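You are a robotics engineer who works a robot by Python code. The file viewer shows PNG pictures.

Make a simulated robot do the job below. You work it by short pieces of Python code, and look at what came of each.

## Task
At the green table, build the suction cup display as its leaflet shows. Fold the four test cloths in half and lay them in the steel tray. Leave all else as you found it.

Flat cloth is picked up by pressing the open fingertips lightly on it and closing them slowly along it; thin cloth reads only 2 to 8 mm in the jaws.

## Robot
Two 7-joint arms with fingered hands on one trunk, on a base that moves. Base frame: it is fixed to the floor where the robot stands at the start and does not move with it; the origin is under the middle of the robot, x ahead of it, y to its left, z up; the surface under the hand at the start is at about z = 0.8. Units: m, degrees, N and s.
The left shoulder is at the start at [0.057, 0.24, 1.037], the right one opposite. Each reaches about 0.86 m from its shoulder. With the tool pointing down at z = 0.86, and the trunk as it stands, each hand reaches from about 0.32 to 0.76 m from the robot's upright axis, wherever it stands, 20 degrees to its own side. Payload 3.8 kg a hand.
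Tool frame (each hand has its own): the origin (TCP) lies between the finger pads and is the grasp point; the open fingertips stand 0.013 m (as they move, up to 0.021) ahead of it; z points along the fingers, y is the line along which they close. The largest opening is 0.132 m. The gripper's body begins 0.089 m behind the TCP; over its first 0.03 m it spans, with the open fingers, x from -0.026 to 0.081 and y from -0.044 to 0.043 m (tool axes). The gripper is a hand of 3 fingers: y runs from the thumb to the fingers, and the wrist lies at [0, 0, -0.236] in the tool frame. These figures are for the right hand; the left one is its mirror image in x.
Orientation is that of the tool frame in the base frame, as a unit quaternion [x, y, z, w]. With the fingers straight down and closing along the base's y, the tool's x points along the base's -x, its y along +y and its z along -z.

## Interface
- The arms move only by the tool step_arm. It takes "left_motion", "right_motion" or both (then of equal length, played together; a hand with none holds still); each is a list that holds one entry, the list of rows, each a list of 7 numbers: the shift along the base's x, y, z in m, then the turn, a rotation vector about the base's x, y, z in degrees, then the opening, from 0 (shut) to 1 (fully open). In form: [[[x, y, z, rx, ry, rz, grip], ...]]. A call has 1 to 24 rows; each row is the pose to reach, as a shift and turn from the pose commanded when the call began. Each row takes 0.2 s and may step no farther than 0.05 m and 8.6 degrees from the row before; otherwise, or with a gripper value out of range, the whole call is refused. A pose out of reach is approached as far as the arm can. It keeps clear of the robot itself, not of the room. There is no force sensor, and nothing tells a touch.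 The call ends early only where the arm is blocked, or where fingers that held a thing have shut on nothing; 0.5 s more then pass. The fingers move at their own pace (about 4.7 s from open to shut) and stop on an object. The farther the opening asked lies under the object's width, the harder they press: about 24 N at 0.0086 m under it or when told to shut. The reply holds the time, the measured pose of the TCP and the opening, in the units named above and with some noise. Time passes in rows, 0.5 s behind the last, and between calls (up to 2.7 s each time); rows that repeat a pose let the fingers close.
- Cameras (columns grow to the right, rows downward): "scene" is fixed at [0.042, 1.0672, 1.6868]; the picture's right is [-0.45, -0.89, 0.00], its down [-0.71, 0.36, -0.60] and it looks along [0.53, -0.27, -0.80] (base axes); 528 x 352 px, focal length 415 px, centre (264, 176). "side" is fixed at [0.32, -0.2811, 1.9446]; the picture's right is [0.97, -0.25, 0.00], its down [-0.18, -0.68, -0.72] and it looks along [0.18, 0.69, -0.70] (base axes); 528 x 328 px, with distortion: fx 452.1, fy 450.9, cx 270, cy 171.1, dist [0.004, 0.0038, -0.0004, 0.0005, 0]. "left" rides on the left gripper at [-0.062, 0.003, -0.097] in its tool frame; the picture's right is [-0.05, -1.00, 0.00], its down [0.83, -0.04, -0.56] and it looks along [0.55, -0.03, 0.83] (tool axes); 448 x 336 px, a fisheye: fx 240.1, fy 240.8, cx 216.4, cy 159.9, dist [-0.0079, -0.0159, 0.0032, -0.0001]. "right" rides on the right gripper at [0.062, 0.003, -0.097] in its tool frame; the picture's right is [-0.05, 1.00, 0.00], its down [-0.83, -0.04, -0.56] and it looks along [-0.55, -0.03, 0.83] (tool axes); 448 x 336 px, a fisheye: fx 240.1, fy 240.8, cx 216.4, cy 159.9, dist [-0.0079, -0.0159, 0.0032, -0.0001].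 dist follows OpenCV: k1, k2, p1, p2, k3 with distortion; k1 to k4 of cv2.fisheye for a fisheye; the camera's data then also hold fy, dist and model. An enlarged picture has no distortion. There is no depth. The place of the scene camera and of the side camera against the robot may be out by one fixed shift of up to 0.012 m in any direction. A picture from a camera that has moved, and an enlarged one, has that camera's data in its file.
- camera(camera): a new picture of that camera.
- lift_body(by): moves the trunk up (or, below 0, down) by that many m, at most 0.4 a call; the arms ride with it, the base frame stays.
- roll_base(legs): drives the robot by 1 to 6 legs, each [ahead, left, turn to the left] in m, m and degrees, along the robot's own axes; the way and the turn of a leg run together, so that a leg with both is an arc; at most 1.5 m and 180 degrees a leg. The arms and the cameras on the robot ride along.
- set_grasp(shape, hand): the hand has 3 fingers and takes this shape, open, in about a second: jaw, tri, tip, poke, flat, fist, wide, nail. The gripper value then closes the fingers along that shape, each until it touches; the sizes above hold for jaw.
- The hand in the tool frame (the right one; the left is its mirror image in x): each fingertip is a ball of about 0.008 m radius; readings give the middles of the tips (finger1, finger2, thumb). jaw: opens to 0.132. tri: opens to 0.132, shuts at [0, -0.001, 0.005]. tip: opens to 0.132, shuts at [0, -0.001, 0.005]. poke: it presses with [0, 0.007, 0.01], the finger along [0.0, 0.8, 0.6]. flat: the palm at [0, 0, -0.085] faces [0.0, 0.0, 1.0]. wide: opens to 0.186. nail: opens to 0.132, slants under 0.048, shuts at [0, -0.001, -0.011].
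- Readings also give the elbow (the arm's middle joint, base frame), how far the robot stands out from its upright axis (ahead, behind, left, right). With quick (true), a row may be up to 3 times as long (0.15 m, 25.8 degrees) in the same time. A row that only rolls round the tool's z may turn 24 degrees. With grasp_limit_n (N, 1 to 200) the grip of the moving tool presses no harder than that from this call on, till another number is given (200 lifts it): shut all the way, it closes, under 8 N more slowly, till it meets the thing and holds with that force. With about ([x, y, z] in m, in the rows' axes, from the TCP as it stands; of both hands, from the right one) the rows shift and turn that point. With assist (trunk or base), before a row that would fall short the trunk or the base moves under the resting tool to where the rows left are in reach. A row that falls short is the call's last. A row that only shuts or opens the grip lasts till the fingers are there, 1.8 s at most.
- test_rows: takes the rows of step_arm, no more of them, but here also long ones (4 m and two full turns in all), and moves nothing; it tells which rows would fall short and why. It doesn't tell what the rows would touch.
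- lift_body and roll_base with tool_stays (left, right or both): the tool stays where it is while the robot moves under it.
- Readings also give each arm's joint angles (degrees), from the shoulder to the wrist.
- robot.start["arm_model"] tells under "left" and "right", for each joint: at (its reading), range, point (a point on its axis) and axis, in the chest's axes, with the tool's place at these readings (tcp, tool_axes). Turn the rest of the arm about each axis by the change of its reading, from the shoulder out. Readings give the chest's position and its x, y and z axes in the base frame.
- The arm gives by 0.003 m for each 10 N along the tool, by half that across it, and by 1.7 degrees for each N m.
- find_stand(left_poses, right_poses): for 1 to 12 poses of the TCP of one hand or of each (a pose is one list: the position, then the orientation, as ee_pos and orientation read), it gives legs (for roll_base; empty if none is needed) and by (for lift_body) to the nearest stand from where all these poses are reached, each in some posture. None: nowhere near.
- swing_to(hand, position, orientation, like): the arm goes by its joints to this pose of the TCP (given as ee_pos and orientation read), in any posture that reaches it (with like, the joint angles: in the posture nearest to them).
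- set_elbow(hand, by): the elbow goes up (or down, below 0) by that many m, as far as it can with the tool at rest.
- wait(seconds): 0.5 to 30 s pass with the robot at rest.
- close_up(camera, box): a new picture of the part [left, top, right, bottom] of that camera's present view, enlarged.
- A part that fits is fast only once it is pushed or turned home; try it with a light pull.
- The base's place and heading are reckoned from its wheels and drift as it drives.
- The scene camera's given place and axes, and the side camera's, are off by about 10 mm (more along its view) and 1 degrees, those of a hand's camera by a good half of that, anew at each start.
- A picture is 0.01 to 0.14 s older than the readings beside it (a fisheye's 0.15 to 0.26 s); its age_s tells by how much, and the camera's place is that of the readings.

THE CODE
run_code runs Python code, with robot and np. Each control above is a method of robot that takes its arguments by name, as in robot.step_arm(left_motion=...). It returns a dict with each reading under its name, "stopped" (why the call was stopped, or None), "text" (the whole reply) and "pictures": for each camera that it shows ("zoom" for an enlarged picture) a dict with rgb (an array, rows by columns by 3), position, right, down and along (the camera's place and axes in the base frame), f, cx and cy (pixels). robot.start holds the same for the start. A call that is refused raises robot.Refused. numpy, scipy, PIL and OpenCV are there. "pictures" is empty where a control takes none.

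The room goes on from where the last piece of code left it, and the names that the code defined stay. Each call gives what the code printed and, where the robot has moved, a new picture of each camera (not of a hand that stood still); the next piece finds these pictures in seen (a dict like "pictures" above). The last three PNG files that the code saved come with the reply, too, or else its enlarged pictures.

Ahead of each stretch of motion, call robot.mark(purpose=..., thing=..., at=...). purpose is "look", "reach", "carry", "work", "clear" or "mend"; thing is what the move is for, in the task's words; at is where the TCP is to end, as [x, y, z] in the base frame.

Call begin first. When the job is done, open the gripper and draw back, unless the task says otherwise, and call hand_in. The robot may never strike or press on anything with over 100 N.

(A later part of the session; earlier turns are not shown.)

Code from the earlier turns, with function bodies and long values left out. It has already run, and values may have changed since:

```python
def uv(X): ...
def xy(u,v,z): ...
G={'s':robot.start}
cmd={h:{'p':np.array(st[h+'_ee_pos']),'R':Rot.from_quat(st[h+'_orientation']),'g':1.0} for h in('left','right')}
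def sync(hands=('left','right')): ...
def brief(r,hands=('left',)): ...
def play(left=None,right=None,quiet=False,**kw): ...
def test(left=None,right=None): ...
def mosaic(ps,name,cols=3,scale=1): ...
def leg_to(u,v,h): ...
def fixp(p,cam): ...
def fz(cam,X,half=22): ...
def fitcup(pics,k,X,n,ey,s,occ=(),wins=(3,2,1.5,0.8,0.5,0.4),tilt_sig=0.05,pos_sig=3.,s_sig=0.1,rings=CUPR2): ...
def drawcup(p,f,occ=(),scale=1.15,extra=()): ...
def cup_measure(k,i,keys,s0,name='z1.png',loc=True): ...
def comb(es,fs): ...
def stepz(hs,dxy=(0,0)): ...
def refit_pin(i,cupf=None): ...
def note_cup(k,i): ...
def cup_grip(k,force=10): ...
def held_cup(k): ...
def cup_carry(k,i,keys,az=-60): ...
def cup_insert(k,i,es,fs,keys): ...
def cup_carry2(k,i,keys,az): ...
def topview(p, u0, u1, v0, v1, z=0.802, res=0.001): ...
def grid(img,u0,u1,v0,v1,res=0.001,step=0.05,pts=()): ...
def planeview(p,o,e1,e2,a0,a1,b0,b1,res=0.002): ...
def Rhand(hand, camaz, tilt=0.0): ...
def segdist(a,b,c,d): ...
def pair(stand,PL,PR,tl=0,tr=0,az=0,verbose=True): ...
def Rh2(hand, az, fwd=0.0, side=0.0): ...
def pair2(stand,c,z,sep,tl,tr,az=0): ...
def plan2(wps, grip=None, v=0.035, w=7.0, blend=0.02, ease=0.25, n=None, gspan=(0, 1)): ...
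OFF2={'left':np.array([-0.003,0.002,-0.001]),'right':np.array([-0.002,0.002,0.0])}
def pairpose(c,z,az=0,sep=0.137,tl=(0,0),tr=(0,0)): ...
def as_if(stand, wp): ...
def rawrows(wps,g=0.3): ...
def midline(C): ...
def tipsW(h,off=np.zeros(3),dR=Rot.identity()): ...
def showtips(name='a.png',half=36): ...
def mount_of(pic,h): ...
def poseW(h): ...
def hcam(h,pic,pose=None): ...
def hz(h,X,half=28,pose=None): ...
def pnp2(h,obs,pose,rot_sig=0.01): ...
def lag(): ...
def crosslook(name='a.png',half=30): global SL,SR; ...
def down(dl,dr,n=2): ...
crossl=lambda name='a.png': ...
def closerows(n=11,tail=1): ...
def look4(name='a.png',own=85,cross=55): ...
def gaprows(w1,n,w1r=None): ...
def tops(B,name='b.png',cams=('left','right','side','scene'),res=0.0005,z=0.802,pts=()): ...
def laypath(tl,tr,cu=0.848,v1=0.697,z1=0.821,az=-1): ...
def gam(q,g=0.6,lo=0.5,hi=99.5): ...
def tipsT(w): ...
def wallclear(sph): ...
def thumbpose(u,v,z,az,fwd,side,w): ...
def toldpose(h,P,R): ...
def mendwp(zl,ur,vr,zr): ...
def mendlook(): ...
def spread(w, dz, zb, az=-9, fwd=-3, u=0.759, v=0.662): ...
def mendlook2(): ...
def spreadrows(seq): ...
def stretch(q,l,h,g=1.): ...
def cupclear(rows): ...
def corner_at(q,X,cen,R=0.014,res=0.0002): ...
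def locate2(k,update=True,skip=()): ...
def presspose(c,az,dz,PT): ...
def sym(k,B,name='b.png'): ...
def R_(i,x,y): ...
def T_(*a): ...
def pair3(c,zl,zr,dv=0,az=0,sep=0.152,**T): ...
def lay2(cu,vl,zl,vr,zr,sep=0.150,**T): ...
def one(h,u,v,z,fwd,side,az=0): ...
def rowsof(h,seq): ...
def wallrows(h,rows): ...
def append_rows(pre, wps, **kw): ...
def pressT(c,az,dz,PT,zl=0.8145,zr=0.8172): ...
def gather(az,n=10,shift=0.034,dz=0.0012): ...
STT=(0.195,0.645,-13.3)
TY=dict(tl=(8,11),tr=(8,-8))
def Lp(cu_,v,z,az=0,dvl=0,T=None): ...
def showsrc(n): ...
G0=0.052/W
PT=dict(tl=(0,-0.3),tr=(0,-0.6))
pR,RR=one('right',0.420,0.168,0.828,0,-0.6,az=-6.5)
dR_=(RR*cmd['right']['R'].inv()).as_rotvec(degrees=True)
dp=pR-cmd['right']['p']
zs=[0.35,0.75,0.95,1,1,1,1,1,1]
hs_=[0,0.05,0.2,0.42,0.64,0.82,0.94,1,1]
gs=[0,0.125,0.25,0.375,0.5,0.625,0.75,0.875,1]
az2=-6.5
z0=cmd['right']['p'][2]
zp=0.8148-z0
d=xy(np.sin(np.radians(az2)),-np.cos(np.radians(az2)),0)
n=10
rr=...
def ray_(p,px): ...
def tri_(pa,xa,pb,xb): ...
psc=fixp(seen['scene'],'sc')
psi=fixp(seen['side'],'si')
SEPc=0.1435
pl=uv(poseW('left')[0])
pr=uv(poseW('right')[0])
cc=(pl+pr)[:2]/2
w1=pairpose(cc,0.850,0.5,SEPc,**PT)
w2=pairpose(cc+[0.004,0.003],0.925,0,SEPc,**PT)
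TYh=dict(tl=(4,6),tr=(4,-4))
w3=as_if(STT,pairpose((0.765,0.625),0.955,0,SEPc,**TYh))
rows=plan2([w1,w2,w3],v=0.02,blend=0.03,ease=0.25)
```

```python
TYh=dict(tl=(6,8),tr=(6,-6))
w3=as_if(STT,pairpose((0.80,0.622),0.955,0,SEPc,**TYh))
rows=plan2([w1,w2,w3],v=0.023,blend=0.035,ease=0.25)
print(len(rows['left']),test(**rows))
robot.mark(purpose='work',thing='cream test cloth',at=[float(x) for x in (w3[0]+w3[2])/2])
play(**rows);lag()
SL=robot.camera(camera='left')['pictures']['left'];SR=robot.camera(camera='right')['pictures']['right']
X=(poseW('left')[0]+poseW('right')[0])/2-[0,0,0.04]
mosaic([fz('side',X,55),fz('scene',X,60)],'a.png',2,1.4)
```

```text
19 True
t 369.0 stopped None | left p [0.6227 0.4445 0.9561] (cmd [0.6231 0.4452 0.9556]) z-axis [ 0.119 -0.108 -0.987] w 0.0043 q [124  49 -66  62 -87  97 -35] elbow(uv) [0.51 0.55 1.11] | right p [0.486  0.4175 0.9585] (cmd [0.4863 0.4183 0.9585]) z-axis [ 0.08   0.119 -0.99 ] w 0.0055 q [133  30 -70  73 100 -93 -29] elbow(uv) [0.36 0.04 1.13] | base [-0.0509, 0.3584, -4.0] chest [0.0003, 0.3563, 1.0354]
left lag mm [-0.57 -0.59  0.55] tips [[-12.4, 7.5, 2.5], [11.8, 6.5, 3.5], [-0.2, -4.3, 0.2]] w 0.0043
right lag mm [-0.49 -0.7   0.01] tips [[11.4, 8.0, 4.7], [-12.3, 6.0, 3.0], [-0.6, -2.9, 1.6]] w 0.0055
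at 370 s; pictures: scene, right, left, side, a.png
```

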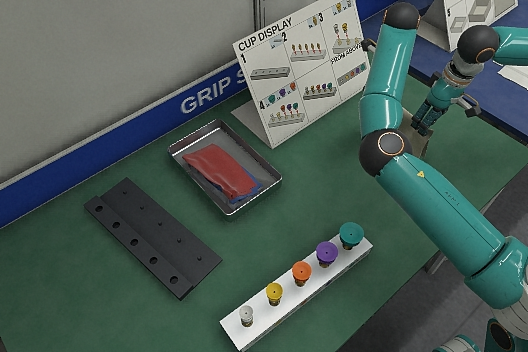

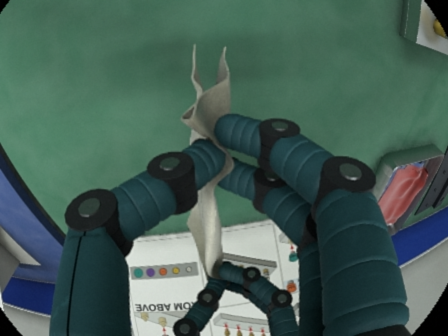

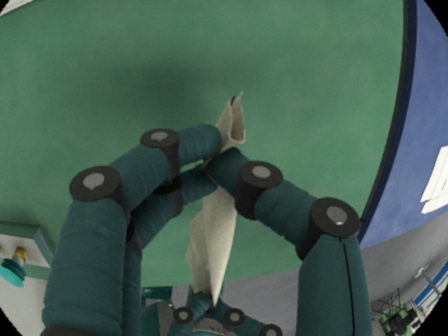

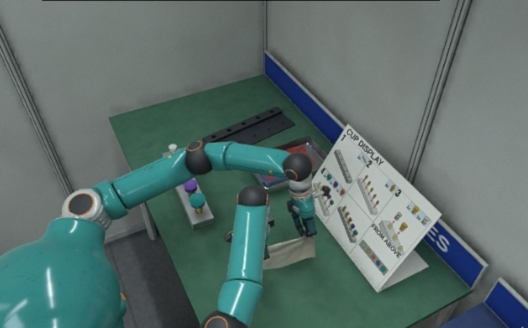

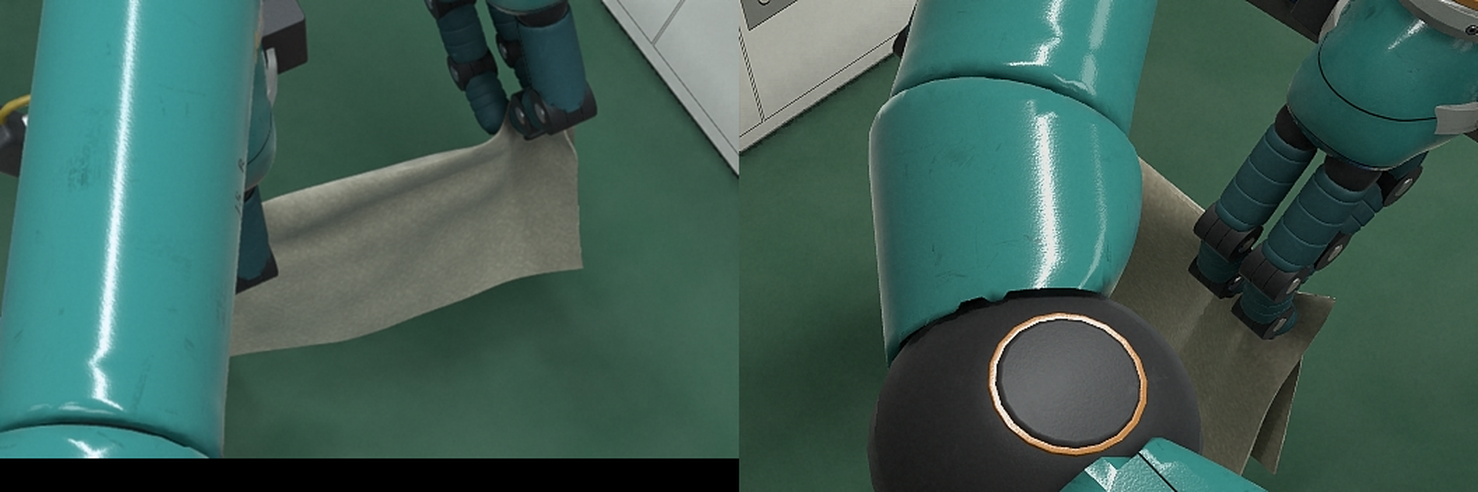

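```python
robot.mark(purpose='carry',thing='cream test cloth',at=[float(x) for x in xy(0.80,0.622,0.955)])
r=robot.roll_base(legs=[leg_to(*STT)]);G['s']=r;sync();brief(r,('left','right'))
print([uv(poseW(h)[0]).round(4) for h in('left','right')])
SL=robot.camera(camera='left')['pictures']['left'];SR=robot.camera(camera='right')['pictures']['right']
X=(poseW('left')[0]+poseW('right')[0])/2-[0,0,0.06]
mosaic([fz('side',X,55),fz('scene',X,70)],'a.png',2,1.4)
look4('b.png',own=100,cross=80)
```

```text
t 373.1 stopped None | left p [0.7062 0.8092 0.956 ] (cmd [0.7062 0.8092 0.956 ]) z-axis [ 0.128 -0.099 -0.987] w 0.0041 q [124  49 -66  62 -88  97 -35] elbow(uv) [0.66 0.87 1.11] | right p [0.5715 0.7719 0.9587] (cmd [0.5715 0.7719 0.9587]) z-axis [ 0.071  0.125 -0.99 ] w 0.0055 q [133  30 -70  73 100 -93 -29] elbow(uv) [0.55 0.35 1.13] | base [0.0443, 0.6769, 0.1] chest [0.0918, 0.6754, 1.0356]
[array([0.871 , 0.6263, 0.9553]), array([0.7272, 0.6254, 0.9553])]
at 373 s; pictures: scene, right, left, side, a.png, b.png
```

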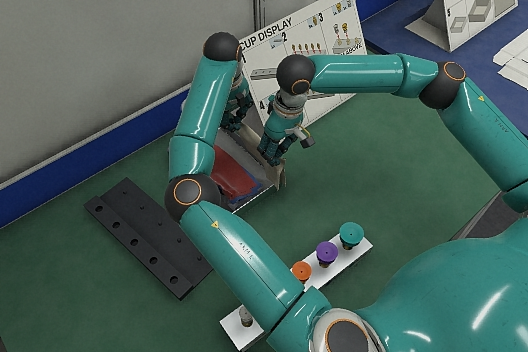

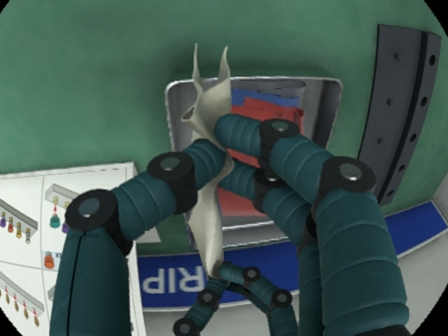

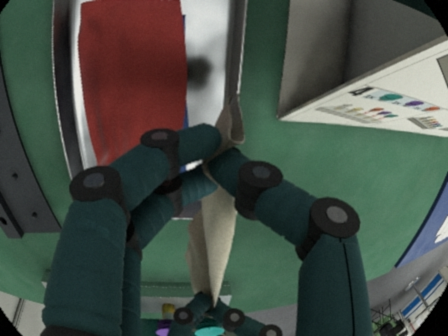

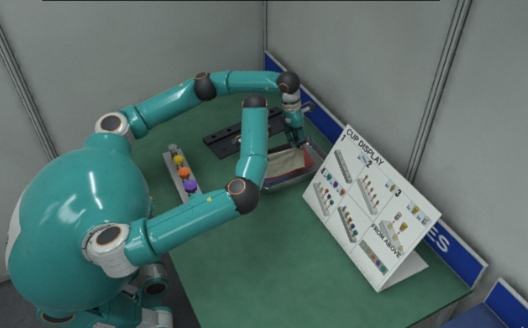

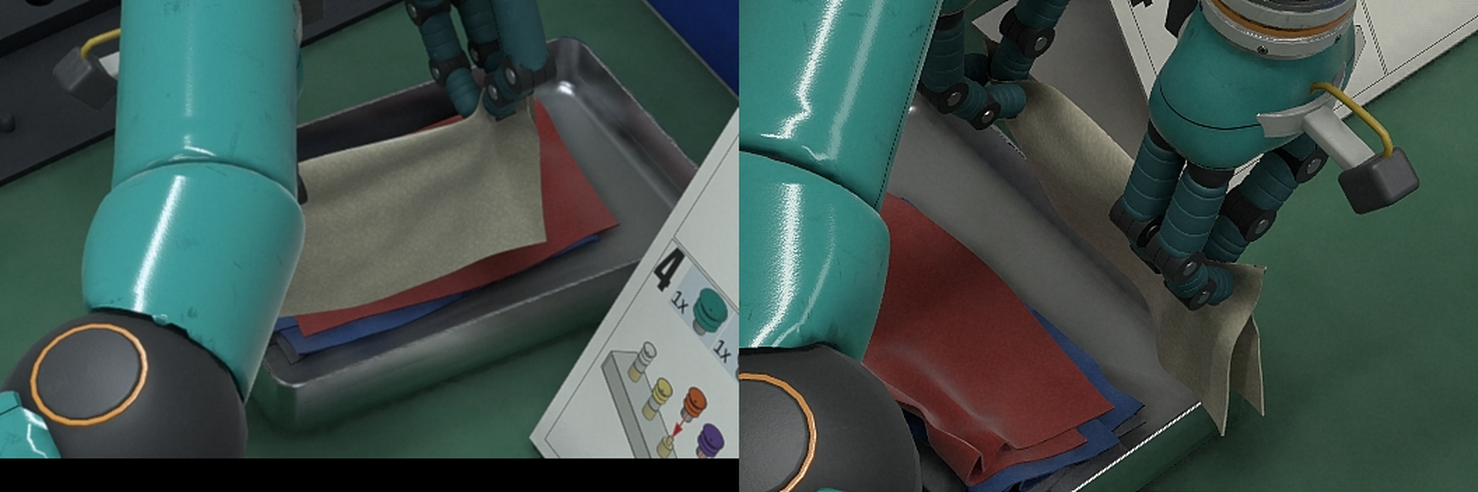

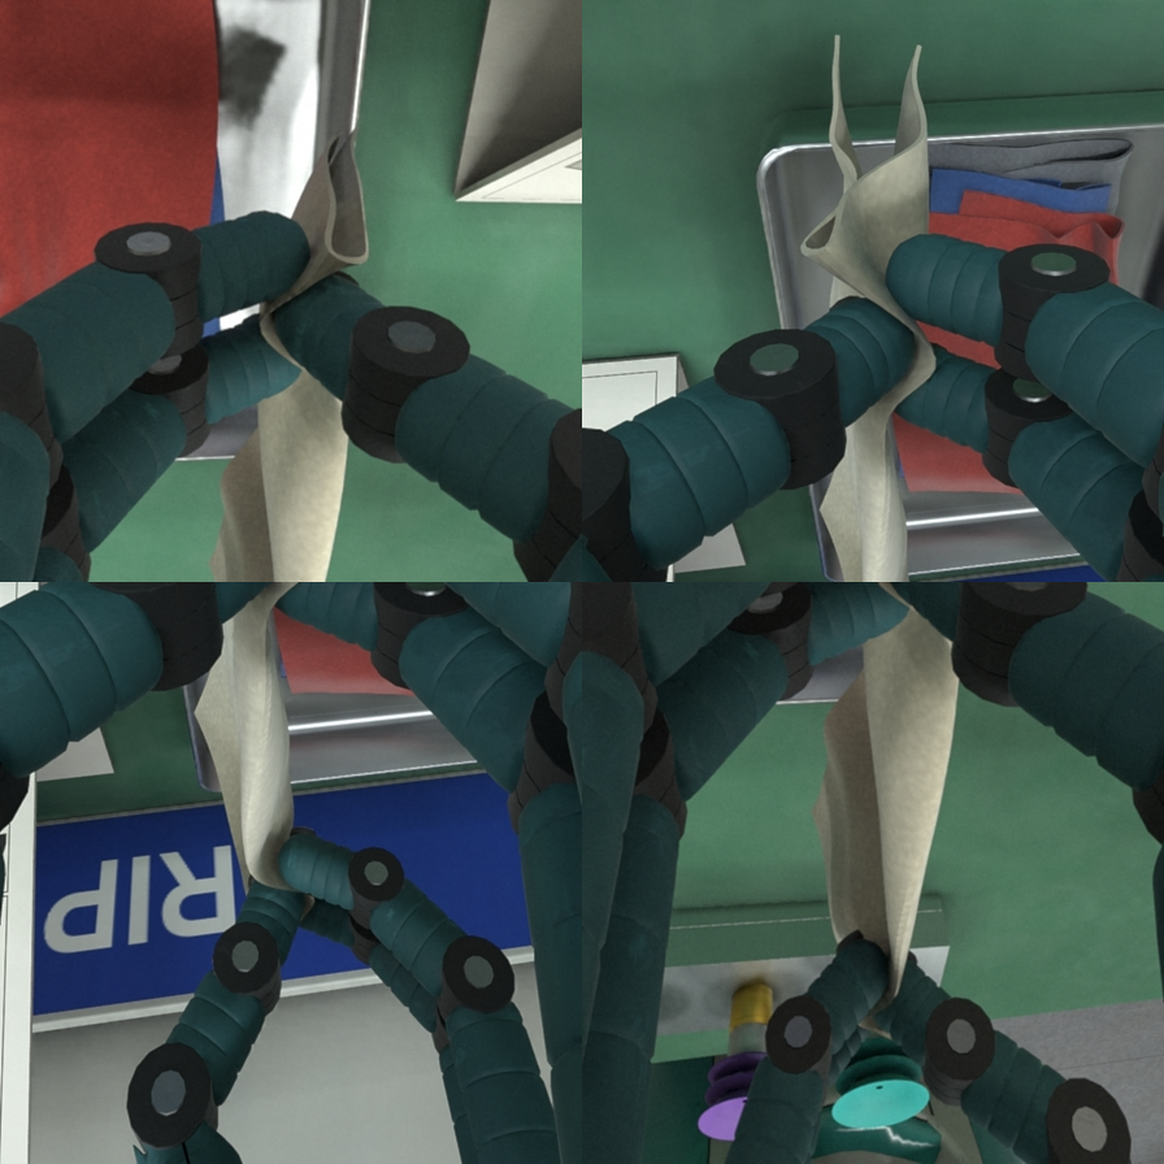

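```python
qs=fz('scene',X,70);qd=fz('side',X,55)
qr=hz('right',poseW('right')[0]+[0,0,-0.01],100);ql=hz('left',poseW('left')[0]+[0,0,-0.01],100)
print(qs['rgb'].shape,qd['rgb'].shape,qr['rgb'].shape)
f1=lambda x,y,o=739:((x-o)/1.4,y/1.4); f2=lambda x,y,o=582:((x-o)/1.3,y/1.3)
print('near +v',uv(tri_(qs,f1(1223,435),qr,f2(920,45))).round(4))
print('near -v',uv(tri_(qs,f1(1263,415),qr,f2(837,35))).round(4))
print('near fold',uv(tri_(qs,f1(1264,267),qr,f2(804,246))).round(4))
print('far -v',uv(tri_(qd,f1(545,241,0),ql,f2(355,128,0))).round(4))
print('far -v (right cam)',uv(tri_(qd,f1(545,241,0),qr,f2(821,510))).round(4))
tops((0.70,1.04,0.56,0.80),'a.png',cams=('left','right','side','scene'),z=0.818,pts=[(0.7355,0.59),(0.7355,0.7655),(1.007,0.59),(1.007,0.7655)])
print(TY,SEPc)
```

```text
(352, 528, 3) (328, 528, 3) (448, 448, 3)
near +v [0.6981 0.6446 0.8693]
near -v [0.6948 0.6232 0.8684]
near fold [0.7071 0.614  0.9561]
far -v [0.8881 0.5984 0.8708]
far -v (right cam) [0.8873 0.5977 0.8723]
{'tl': (8, 11), 'tr': (8, -8)} 0.1435
at 373 s; pictures: a.png
```

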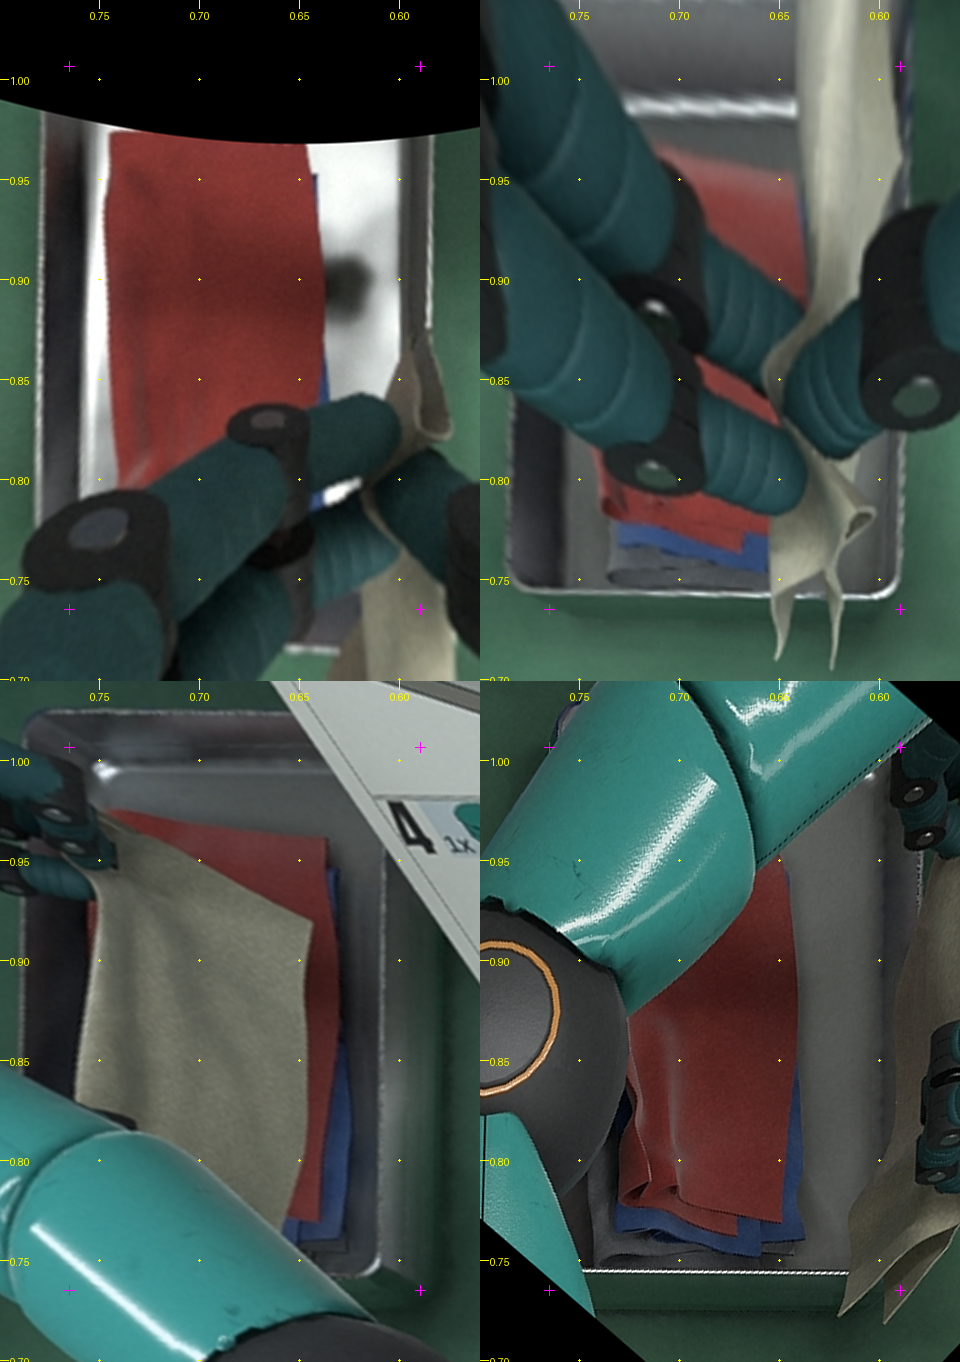

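```python
cu=0.870
def PP(v,z,az,sl,sr,f=(8,8)): return pairpose((cu,v),z,az,SEPc,tl=(f[0],sl),tr=(f[1],sr))
for v_,z_,az_,sl,sr in[(0.733,0.945,8,5,-10),(0.70,0.895,5,3,-12),(0.645,0.84,0,-1,-16)]:
    print(pair2(STT,(cu,v_),z_,SEPc,(8,sl),(8,sr),az_),pair2(STT,(cu,v_),z_,SEPc,(8,11),(8,-8),az_))
wps=[PP(0.722,0.956,8,6,-9),PP(0.733,0.936,8,5,-10),PP(0.725,0.917,7,4,-11),PP(0.705,0.896,5,3,-12),PP(0.680,0.872,3,1,-14),PP(0.658,0.851,1,0,-15),PP(0.646,0.841,0,-1,-15)]
rows=plan2(wps,v=0.02,blend=0.010,ease=0.2)
print(len(rows['left']),test(**rows))
for a,b in zip(rows['left'],rows['right']):
    A=cmd['left']['p']+a[:3]+OFF2['left'];Bq=cmd['right']['p']+b[:3]+OFF2['right'];print(uv(A).round(3),uv(Bq).round(3),round(np.linalg.norm(A-Bq),4))
for h in rows: print(h,wallrows(h,rows[h])[-6:])
```

```text
(50, np.float64(0.0), 21, np.float64(0.1), np.float64(0.137)) (54, np.float64(0.0), 13, np.float64(0.3), np.float64(0.149))
(50, np.float64(0.0), 46, np.float64(0.0), np.float64(0.138)) (55, np.float64(0.0), 42, np.float64(0.0), np.float64(0.15))
(39, np.float64(0.0), 62, np.float64(0.0), np.float64(0.134)) (49, np.float64(0.0), 57, np.float64(0.0), np.float64(0.149))
18 True
[0.872 0.629 0.955] [0.729 0.627 0.955] 0.1438
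[0.877 0.635 0.955] [0.733 0.633 0.955] 0.1437
[0.884 0.647 0.955] [0.741 0.642 0.955] 0.1436
[0.895 0.663 0.956] [0.752 0.655 0.956] 0.1434
[0.906 0.679 0.956] [0.763 0.669 0.956] 0.1434
[0.916 0.696 0.956] [0.774 0.682 0.956] 0.1433
[0.927 0.712 0.956] [0.785 0.696 0.956] 0.1434
[0.938 0.729 0.955] [0.796 0.709 0.956] 0.1435
[0.941 0.741 0.941] [0.799 0.721 0.942] 0.1435
[0.941 0.737 0.923] [0.799 0.719 0.923] 0.1435
[0.941 0.725 0.908] [0.799 0.71  0.908] 0.1435
[0.941 0.71  0.894] [0.798 0.698 0.895] 0.1435
[0.942 0.695 0.881] [0.798 0.686 0.882] 0.1435
[0.942 0.681 0.868] [0.798 0.674 0.869] 0.1435
[0.942 0.666 0.856] [0.798 0.663 0.857] 0.1435
[0.942 0.656 0.848] [0.798 0.654 0.848] 0.1435
[0.942 0.649 0.843] [0.798 0.649 0.843] 0.1435
[0.942 0.647 0.841] [0.798 0.647 0.841] 0.1435
left [57.1, 50.2, 45.8, 33.9, 25.6, 22.9]
right [54.6, 47.9, 37.1, 24.9, 17.8, 15.4]
at 373 s; pictures: scene, side
```

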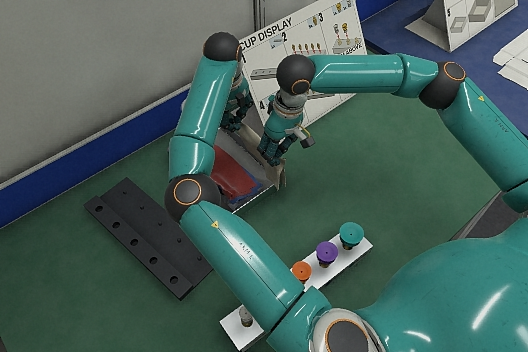

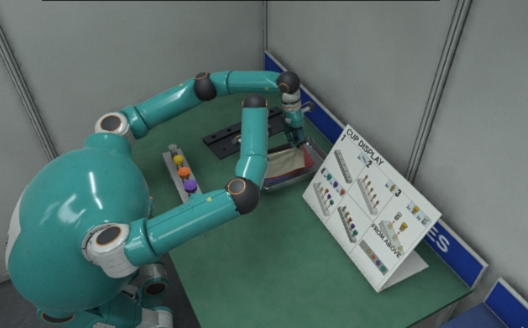

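```python
F=(8,10)
wps=[PP(0.714,0.952,9,5,-13,F),PP(0.727,0.936,9,4,-14,F),PP(0.720,0.917,8,3,-14,F),PP(0.702,0.896,6,2,-15,F),PP(0.679,0.872,3,1,-15,F),PP(0.659,0.851,1,0,-15,F),PP(0.648,0.842,0,0,-15,F)]
for v_,z_,az_,sl,sr in[(0.714,0.952,9,5,-13),(0.727,0.936,9,4,-14),(0.648,0.842,0,0,-15)]:
    print(pair2(STT,(cu,v_),z_,SEPc,(F[0],sl),(F[1],sr),az_))
rows=plan2(wps,v=0.018,blend=0.010,ease=0.2)
print(len(rows['left']),test(**rows))
for a,b in zip(rows['left'],rows['right']):
    A=cmd['left']['p']+a[:3]+OFF2['left'];Bq=cmd['right']['p']+b[:3]+OFF2['right'];print(uv(A).round(3),uv(Bq).round(3),round(np.linalg.norm(A-Bq),4))
for h in rows: print(h,wallrows(h,rows[h])[-6:])
```

```text
(48, np.float64(0.0), 41, np.float64(0.0), np.float64(0.15))
(50, np.float64(0.0), 40, np.float64(0.0), np.float64(0.151))
(41, np.float64(0.0), 64, np.float64(0.0), np.float64(0.139))
19 True
[0.872 0.628 0.955] [0.729 0.627 0.955] 0.1438
[0.876 0.634 0.955] [0.733 0.631 0.955] 0.1437
[0.883 0.644 0.955] [0.74  0.639 0.955] 0.1435
[0.892 0.657 0.954] [0.749 0.649 0.954] 0.1434
[0.903 0.672 0.954] [0.76  0.661 0.954] 0.1433
[0.913 0.686 0.953] [0.77  0.672 0.953] 0.1433
[0.923 0.701 0.953] [0.781 0.684 0.953] 0.1433
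[0.933 0.715 0.952] [0.791 0.695 0.953] 0.1434
[0.941 0.73  0.947] [0.799 0.708 0.947] 0.1435
[0.941 0.737 0.931] [0.799 0.715 0.932] 0.1435
[0.941 0.729 0.915] [0.799 0.709 0.916] 0.1435
[0.941 0.717 0.902] [0.799 0.7   0.903] 0.1435
[0.941 0.704 0.89 ] [0.798 0.691 0.89 ] 0.1435
[0.942 0.691 0.878] [0.798 0.681 0.878] 0.1435
[0.942 0.678 0.866] [0.798 0.671 0.866] 0.1435
[0.942 0.666 0.855] [0.798 0.662 0.855] 0.1435
[0.942 0.657 0.848] [0.798 0.655 0.848] 0.1435
[0.942 0.651 0.843] [0.798 0.65  0.844] 0.1435
[0.942 0.649 0.842] [0.798 0.649 0.842] 0.1435
left [55.3, 49.2, 45.4, 34.7, 27.8, 25.5]
right [52.8, 47.1, 35.6, 25.3, 19.3, 17.3]
at 373 s; pictures: scene, side
```

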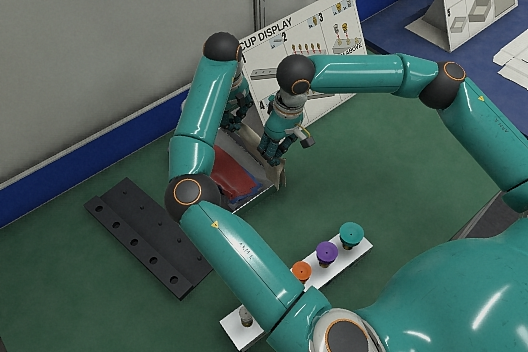

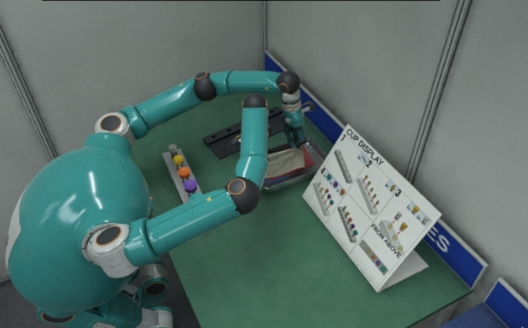

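```python
robot.mark(purpose='carry',thing='cream test cloth',at=[float(x) for x in xy(cu,0.648,0.842)])
play(**rows);lag()
SL=robot.camera(camera='left')['pictures']['left'];SR=robot.camera(camera='right')['pictures']['right']
X=xy(0.87,0.68,0.83)
mosaic([fz('side',X,50),fz('scene',X,62)],'a.png',2,1.4)
ims=[hz(h,poseW(h)[0]+xy(0,0.035,-0.015),115) for h in('left','right')]
mosaic(ims,'b.png',2,1.6)
```

```text
t 377.6 stopped None | left p [0.77   0.8477 0.8421] (cmd [0.7698 0.8476 0.8427]) z-axis [ 0.126  0.037 -0.991] w 0.0041 q [119  37 -72  37 -96  88 -51] elbow(uv) [0.67 0.81 1.06] | right p [0.6359 0.8112 0.845 ] (cmd [0.6353 0.8112 0.8456]) z-axis [ 0.107  0.287 -0.952] w 0.0055 q [121  24 -72  63  91 -76 -38] elbow(uv) [0.56 0.37 1.05] | base [0.0444, 0.6772, 0.1] chest [0.0924, 0.6756, 1.0352]
left lag mm [ 0.18  0.08 -0.59] tips [[-11.3, 7.5, 3.5], [11.8, 6.5, 3.5], [-0.2, -4.3, 0.2]] w 0.0041
right lag mm [ 0.64 -0.1  -0.64] tips [[11.4, 8.0, 4.7], [-12.3, 6.0, 3.0], [-0.6, -2.9, 1.6]] w 0.0055
at 379 s; pictures: scene, right, left, side, a.png, b.png
```

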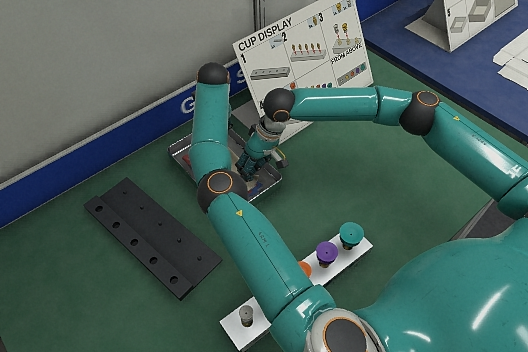

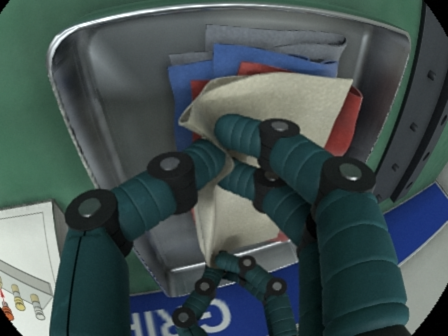

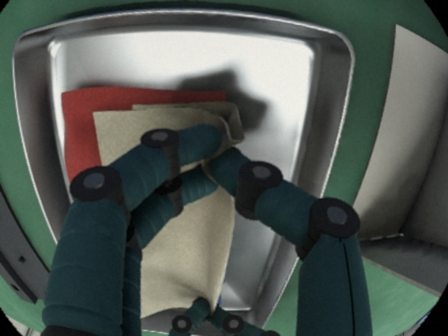

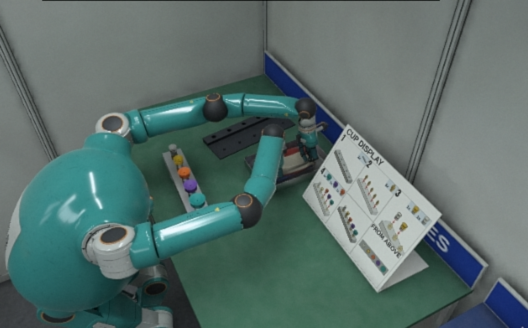

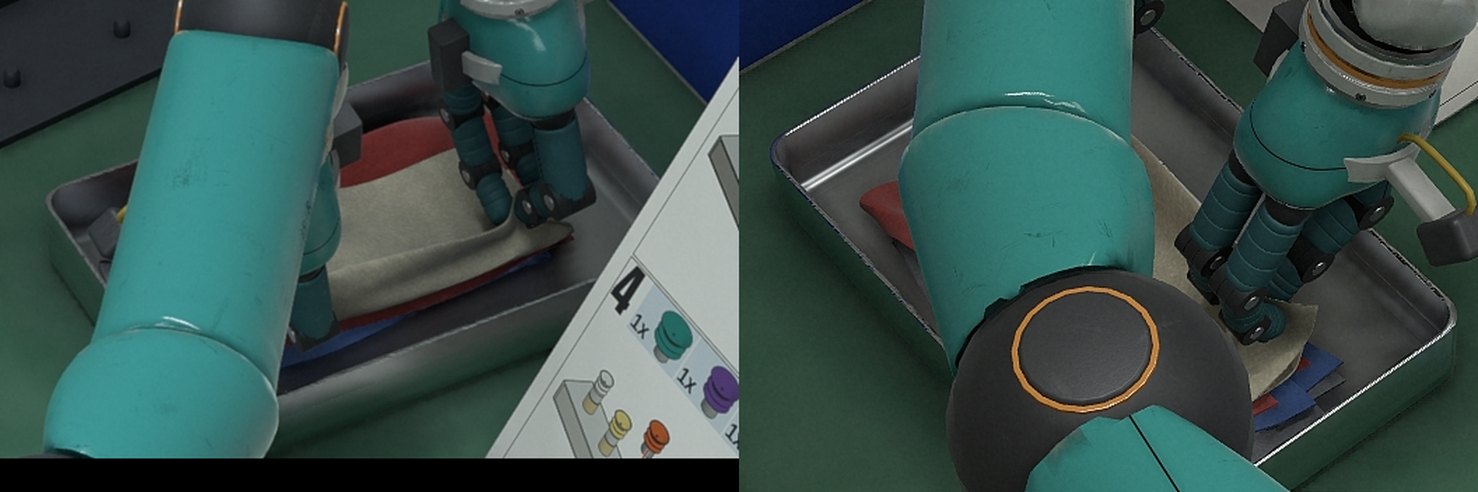

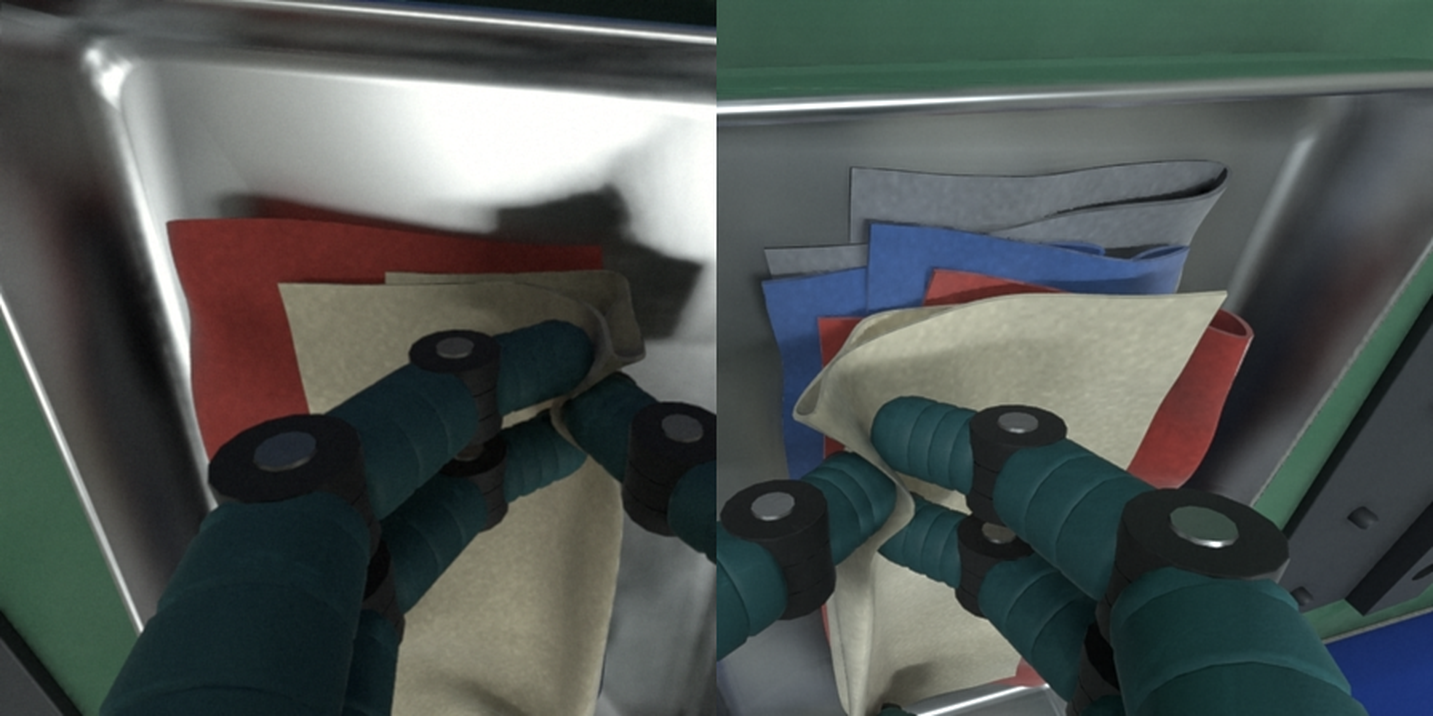

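```python
ql=hz('left',poseW('left')[0]+xy(0,0.035,-0.015),115);qr=hz('right',poseW('right')[0]+xy(0,0.035,-0.015),115)
Bl=(0.86,1.0,0.59,0.77);Br=(0.73,0.87,0.59,0.77)
ims=[grid(topview(gam(ql,0.8),*Bl,z=0.826,res=0.00028),*Bl,res=0.00028,step=0.02,pts=[tuple(uv(poseW('left')[0])[:2])]),grid(topview(gam(qr,0.8),*Br,z=0.826,res=0.00028),*Br,res=0.00028,step=0.02,pts=[tuple(uv(poseW('right')[0])[:2])])]
mosaic(ims,'a.png',2,1)
ims=[gam(hz('left',xy(0.958,0.67,0.826),55),0.7),gam(hz('right',xy(0.775,0.68,0.826),75),0.7),gam(hz('left',xy(0.79,0.69,0.826),55),0.7),gam(hz('right',xy(0.95,0.69,0.826),55),0.7)]
mosaic(ims,'b.png',2,1.4)
```

```text
at 383 s; pictures: a.png, b.png
```

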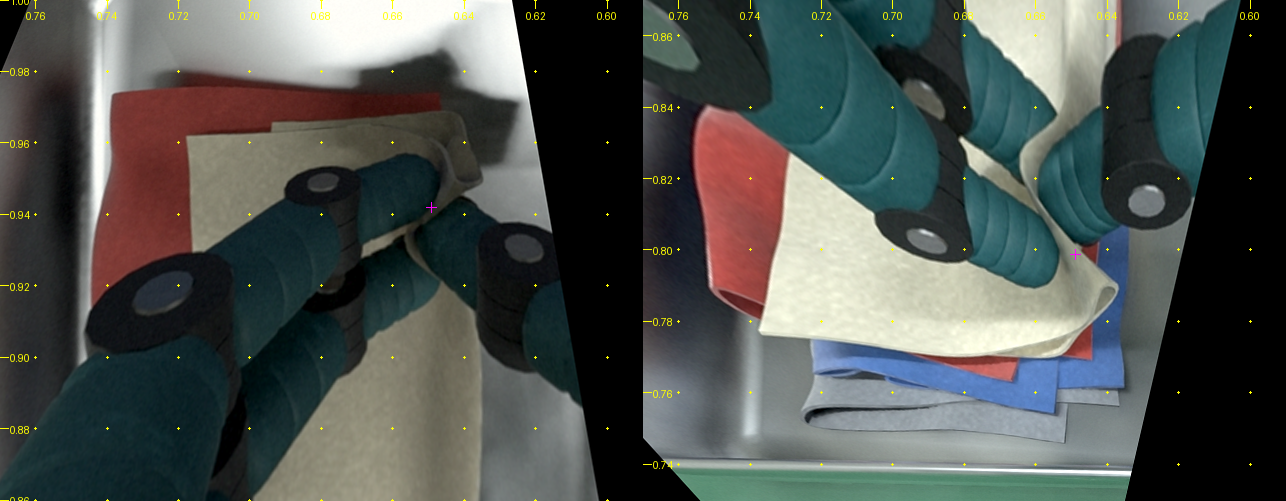

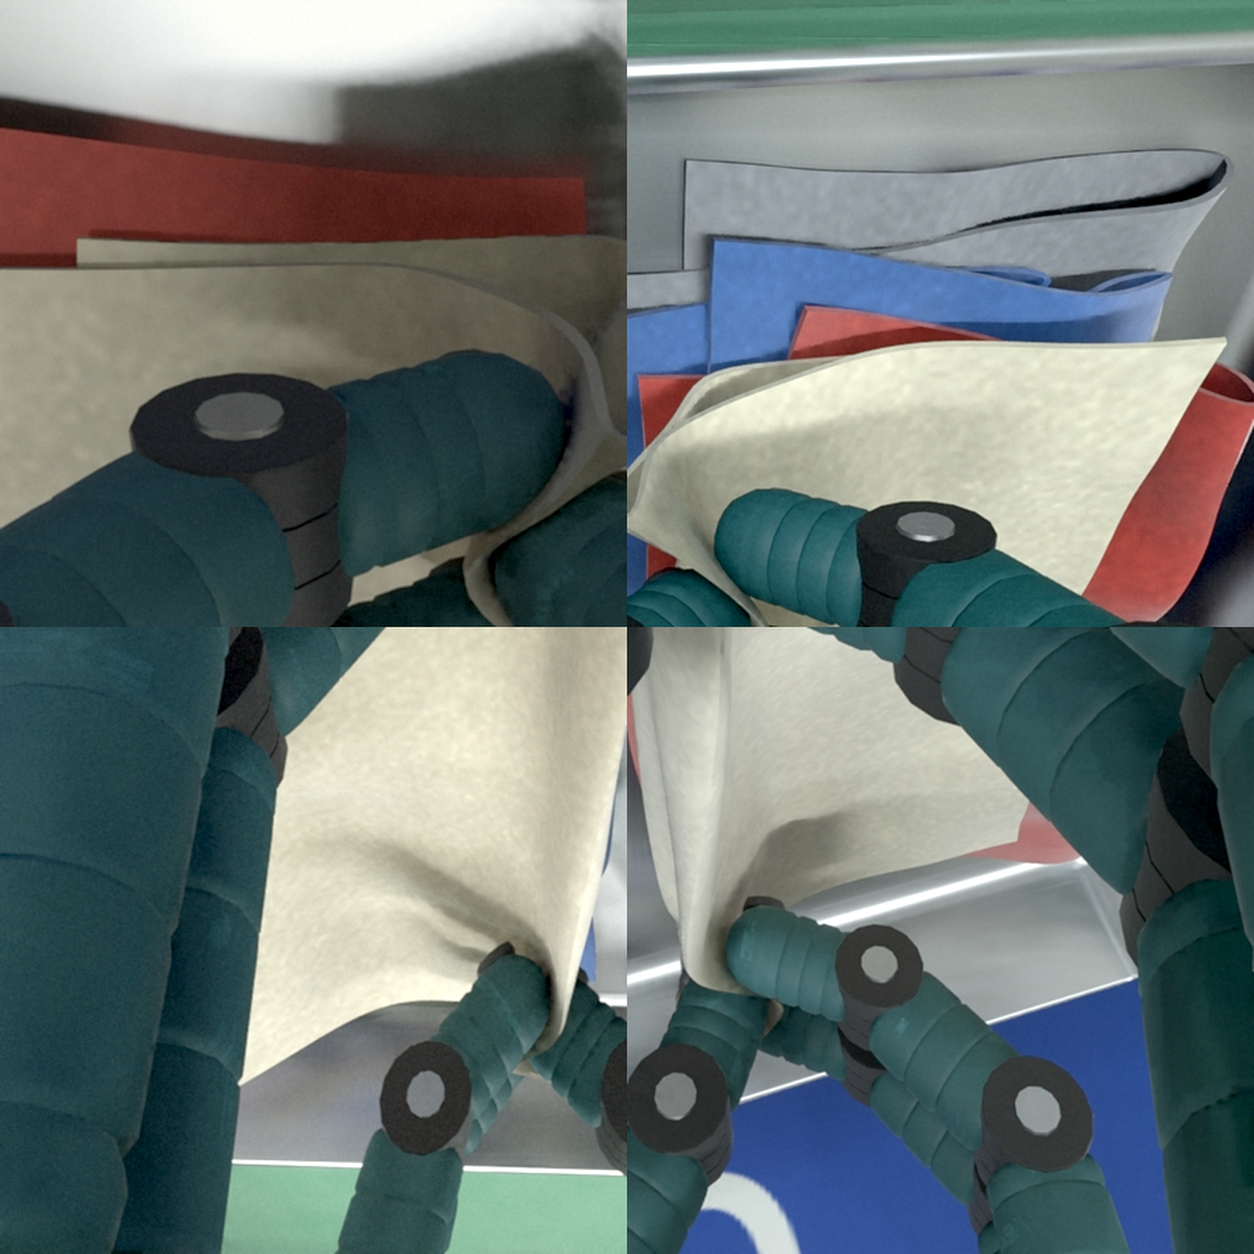

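```python
uL,uR=cu+SEPc/2,cu-SEPc/2
SQ=[(0.645,0.646,0.842,1,-14,0),(0.638,0.641,0.8425,3,-12.5,0),(0.633,0.638,0.8425,4.5,-11,0),(0.631,0.637,0.8415,5,-10,0),
    (0.631,0.637,0.8405,5,-10,0.0056),(0.6315,0.638,0.8405,5.3,-9.7,0.011),(0.633,0.6395,0.843,5.6,-9.4,0.0168),(0.635,0.642,0.851,6,-9,0.0224),
    (0.638,0.645,0.866,6.3,-9,0.028),(0.644,0.649,0.890,6.6,-9,0.0336),(0.652,0.655,0.915,7,-9,0.039),(0.658,0.659,0.931,7,-9,0.045),(0.66,0.66,0.936,7,-9,0.05)]
rows={'left':rowsof('left',[(uL,a,z,8,sl,w) for a,b,z,sl,sr,w in SQ]),'right':rowsof('right',[(uR,b,z,10,sr,w) for a,b,z,sl,sr,w in SQ])}
for h in rows: print(h,wallrows(h,rows[h]))
print(test(**rows))
print([uv(poseW(h)[0]).round(4) for h in('left','right')])
# where the -v rim is as seen by each hand
Bq=(0.72,1.02,0.56,0.66)
ims=[grid(topview(gam(hcam(h,{'left':SL,'right':SR}[h]),0.8),*Bq,z=0.839,res=0.0004),*Bq,res=0.0004,step=0.01,pts=[(0.76,0.59),(0.8,0.59),(0.94,0.59),(0.98,0.59)]) for h in('left','right')]
mosaic(ims,'a.png',2,1.3)
```

```text
left [23.2, 18.3, 15.1, 13.2, 10.7, 9.6, 11.3, 17.1, 27.2, 48.7, 73.8, 90.0, 94.8]
right [17.0, 14.7, 12.8, 11.8, 8.7, 7.1, 7.2, 12.5, 25.1, 46.7, 69.0, 83.2, 86.8]
True
[array([0.9419, 0.6491, 0.8414]), array([0.7989, 0.6489, 0.8416])]
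at 386 s; pictures: scene, side, a.png
```

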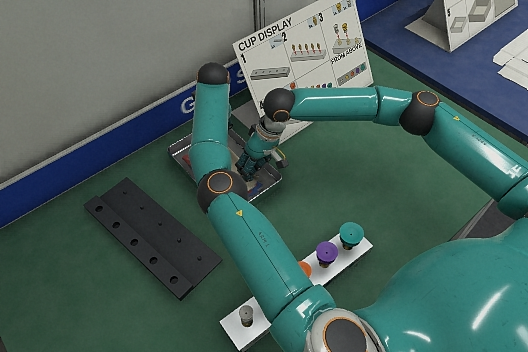

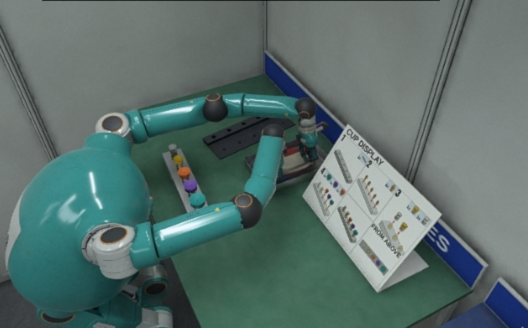

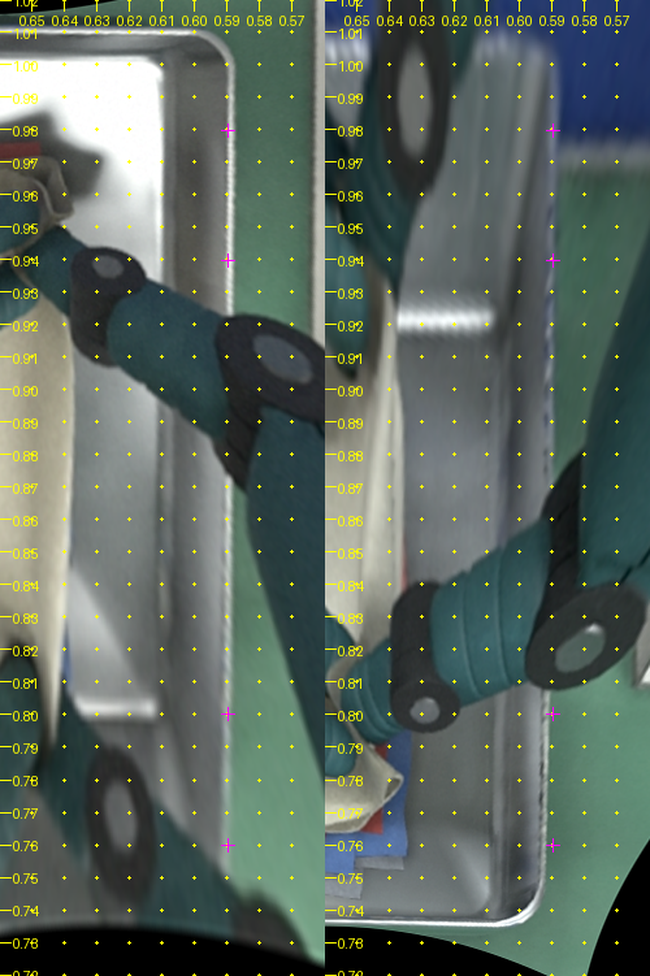

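```python
rows={'left':rowsof('left',[(uL,a,z,8,sl,w) for a,b,z,sl,sr,w in SQ]),'right':rowsof('right',[(uR,b+(0.0015 if i>1 else 0.0005),z,10,sr+(1 if i>0 else 0),w) for i,(a,b,z,sl,sr,w) in enumerate(SQ)])}
for h in rows: print(h,wallrows(h,rows[h]))
robot.mark(purpose='work',thing='cream test cloth',at=[float(x) for x in xy(cu,0.66,0.936)])
play(**rows);lag()
SL=robot.camera(camera='left')['pictures']['left'];SR=robot.camera(camera='right')['pictures']['right']
X=xy(0.87,0.68,0.83)
mosaic([fz('side',X,50),fz('scene',X,62)],'a.png',2,1.4)
ims=[gam(hz('left',xy(0.93,0.675,0.82),85),0.8),gam(hz('right',xy(0.79,0.675,0.82),85),0.8)]
mosaic(ims,'b.png',2,1.6)
```

```text
left [23.2, 18.3, 15.1, 13.2, 10.7, 9.6, 11.3, 17.1, 27.2, 48.7, 73.8, 90.0, 94.8]
right [17.2, 15.7, 14.5, 13.5, 10.4, 8.8, 8.8, 14.0, 26.4, 47.9, 70.1, 84.3, 87.9]
t 388.8 stopped None | left p [0.7672 0.86   0.9361] (cmd [0.7671 0.8593 0.9366]) z-axis [ 0.154 -0.076 -0.985] w 0.0496 q [125  42 -68  37 -91  94 -54] elbow(uv) [0.66 0.83 1.1 ] | right p [0.6326 0.8245 0.9391] (cmd [0.6321 0.8243 0.9395]) z-axis [ 0.132  0.174 -0.976] w 0.0490 q [134  18 -72  50  95 -88 -41] elbow(uv) [0.55 0.42 1.11] | base [0.0444, 0.6772, 0.1] chest [0.0923, 0.6757, 1.0347]
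left lag mm [ 0.28  0.7  -0.47] tips [[-11.8, 33.5, 4.5], [12.0, 33.5, 5.3], [-0.3, -33.6, 4.1]] w 0.0496
right lag mm [ 0.48  0.07 -0.42] tips [[11.8, 33.9, 4.4], [-12.5, 33.9, 5.0], [-0.5, -34.3, 3.9]] w 0.049
at 389 s; pictures: scene, right, left, side, a.png, b.png
```

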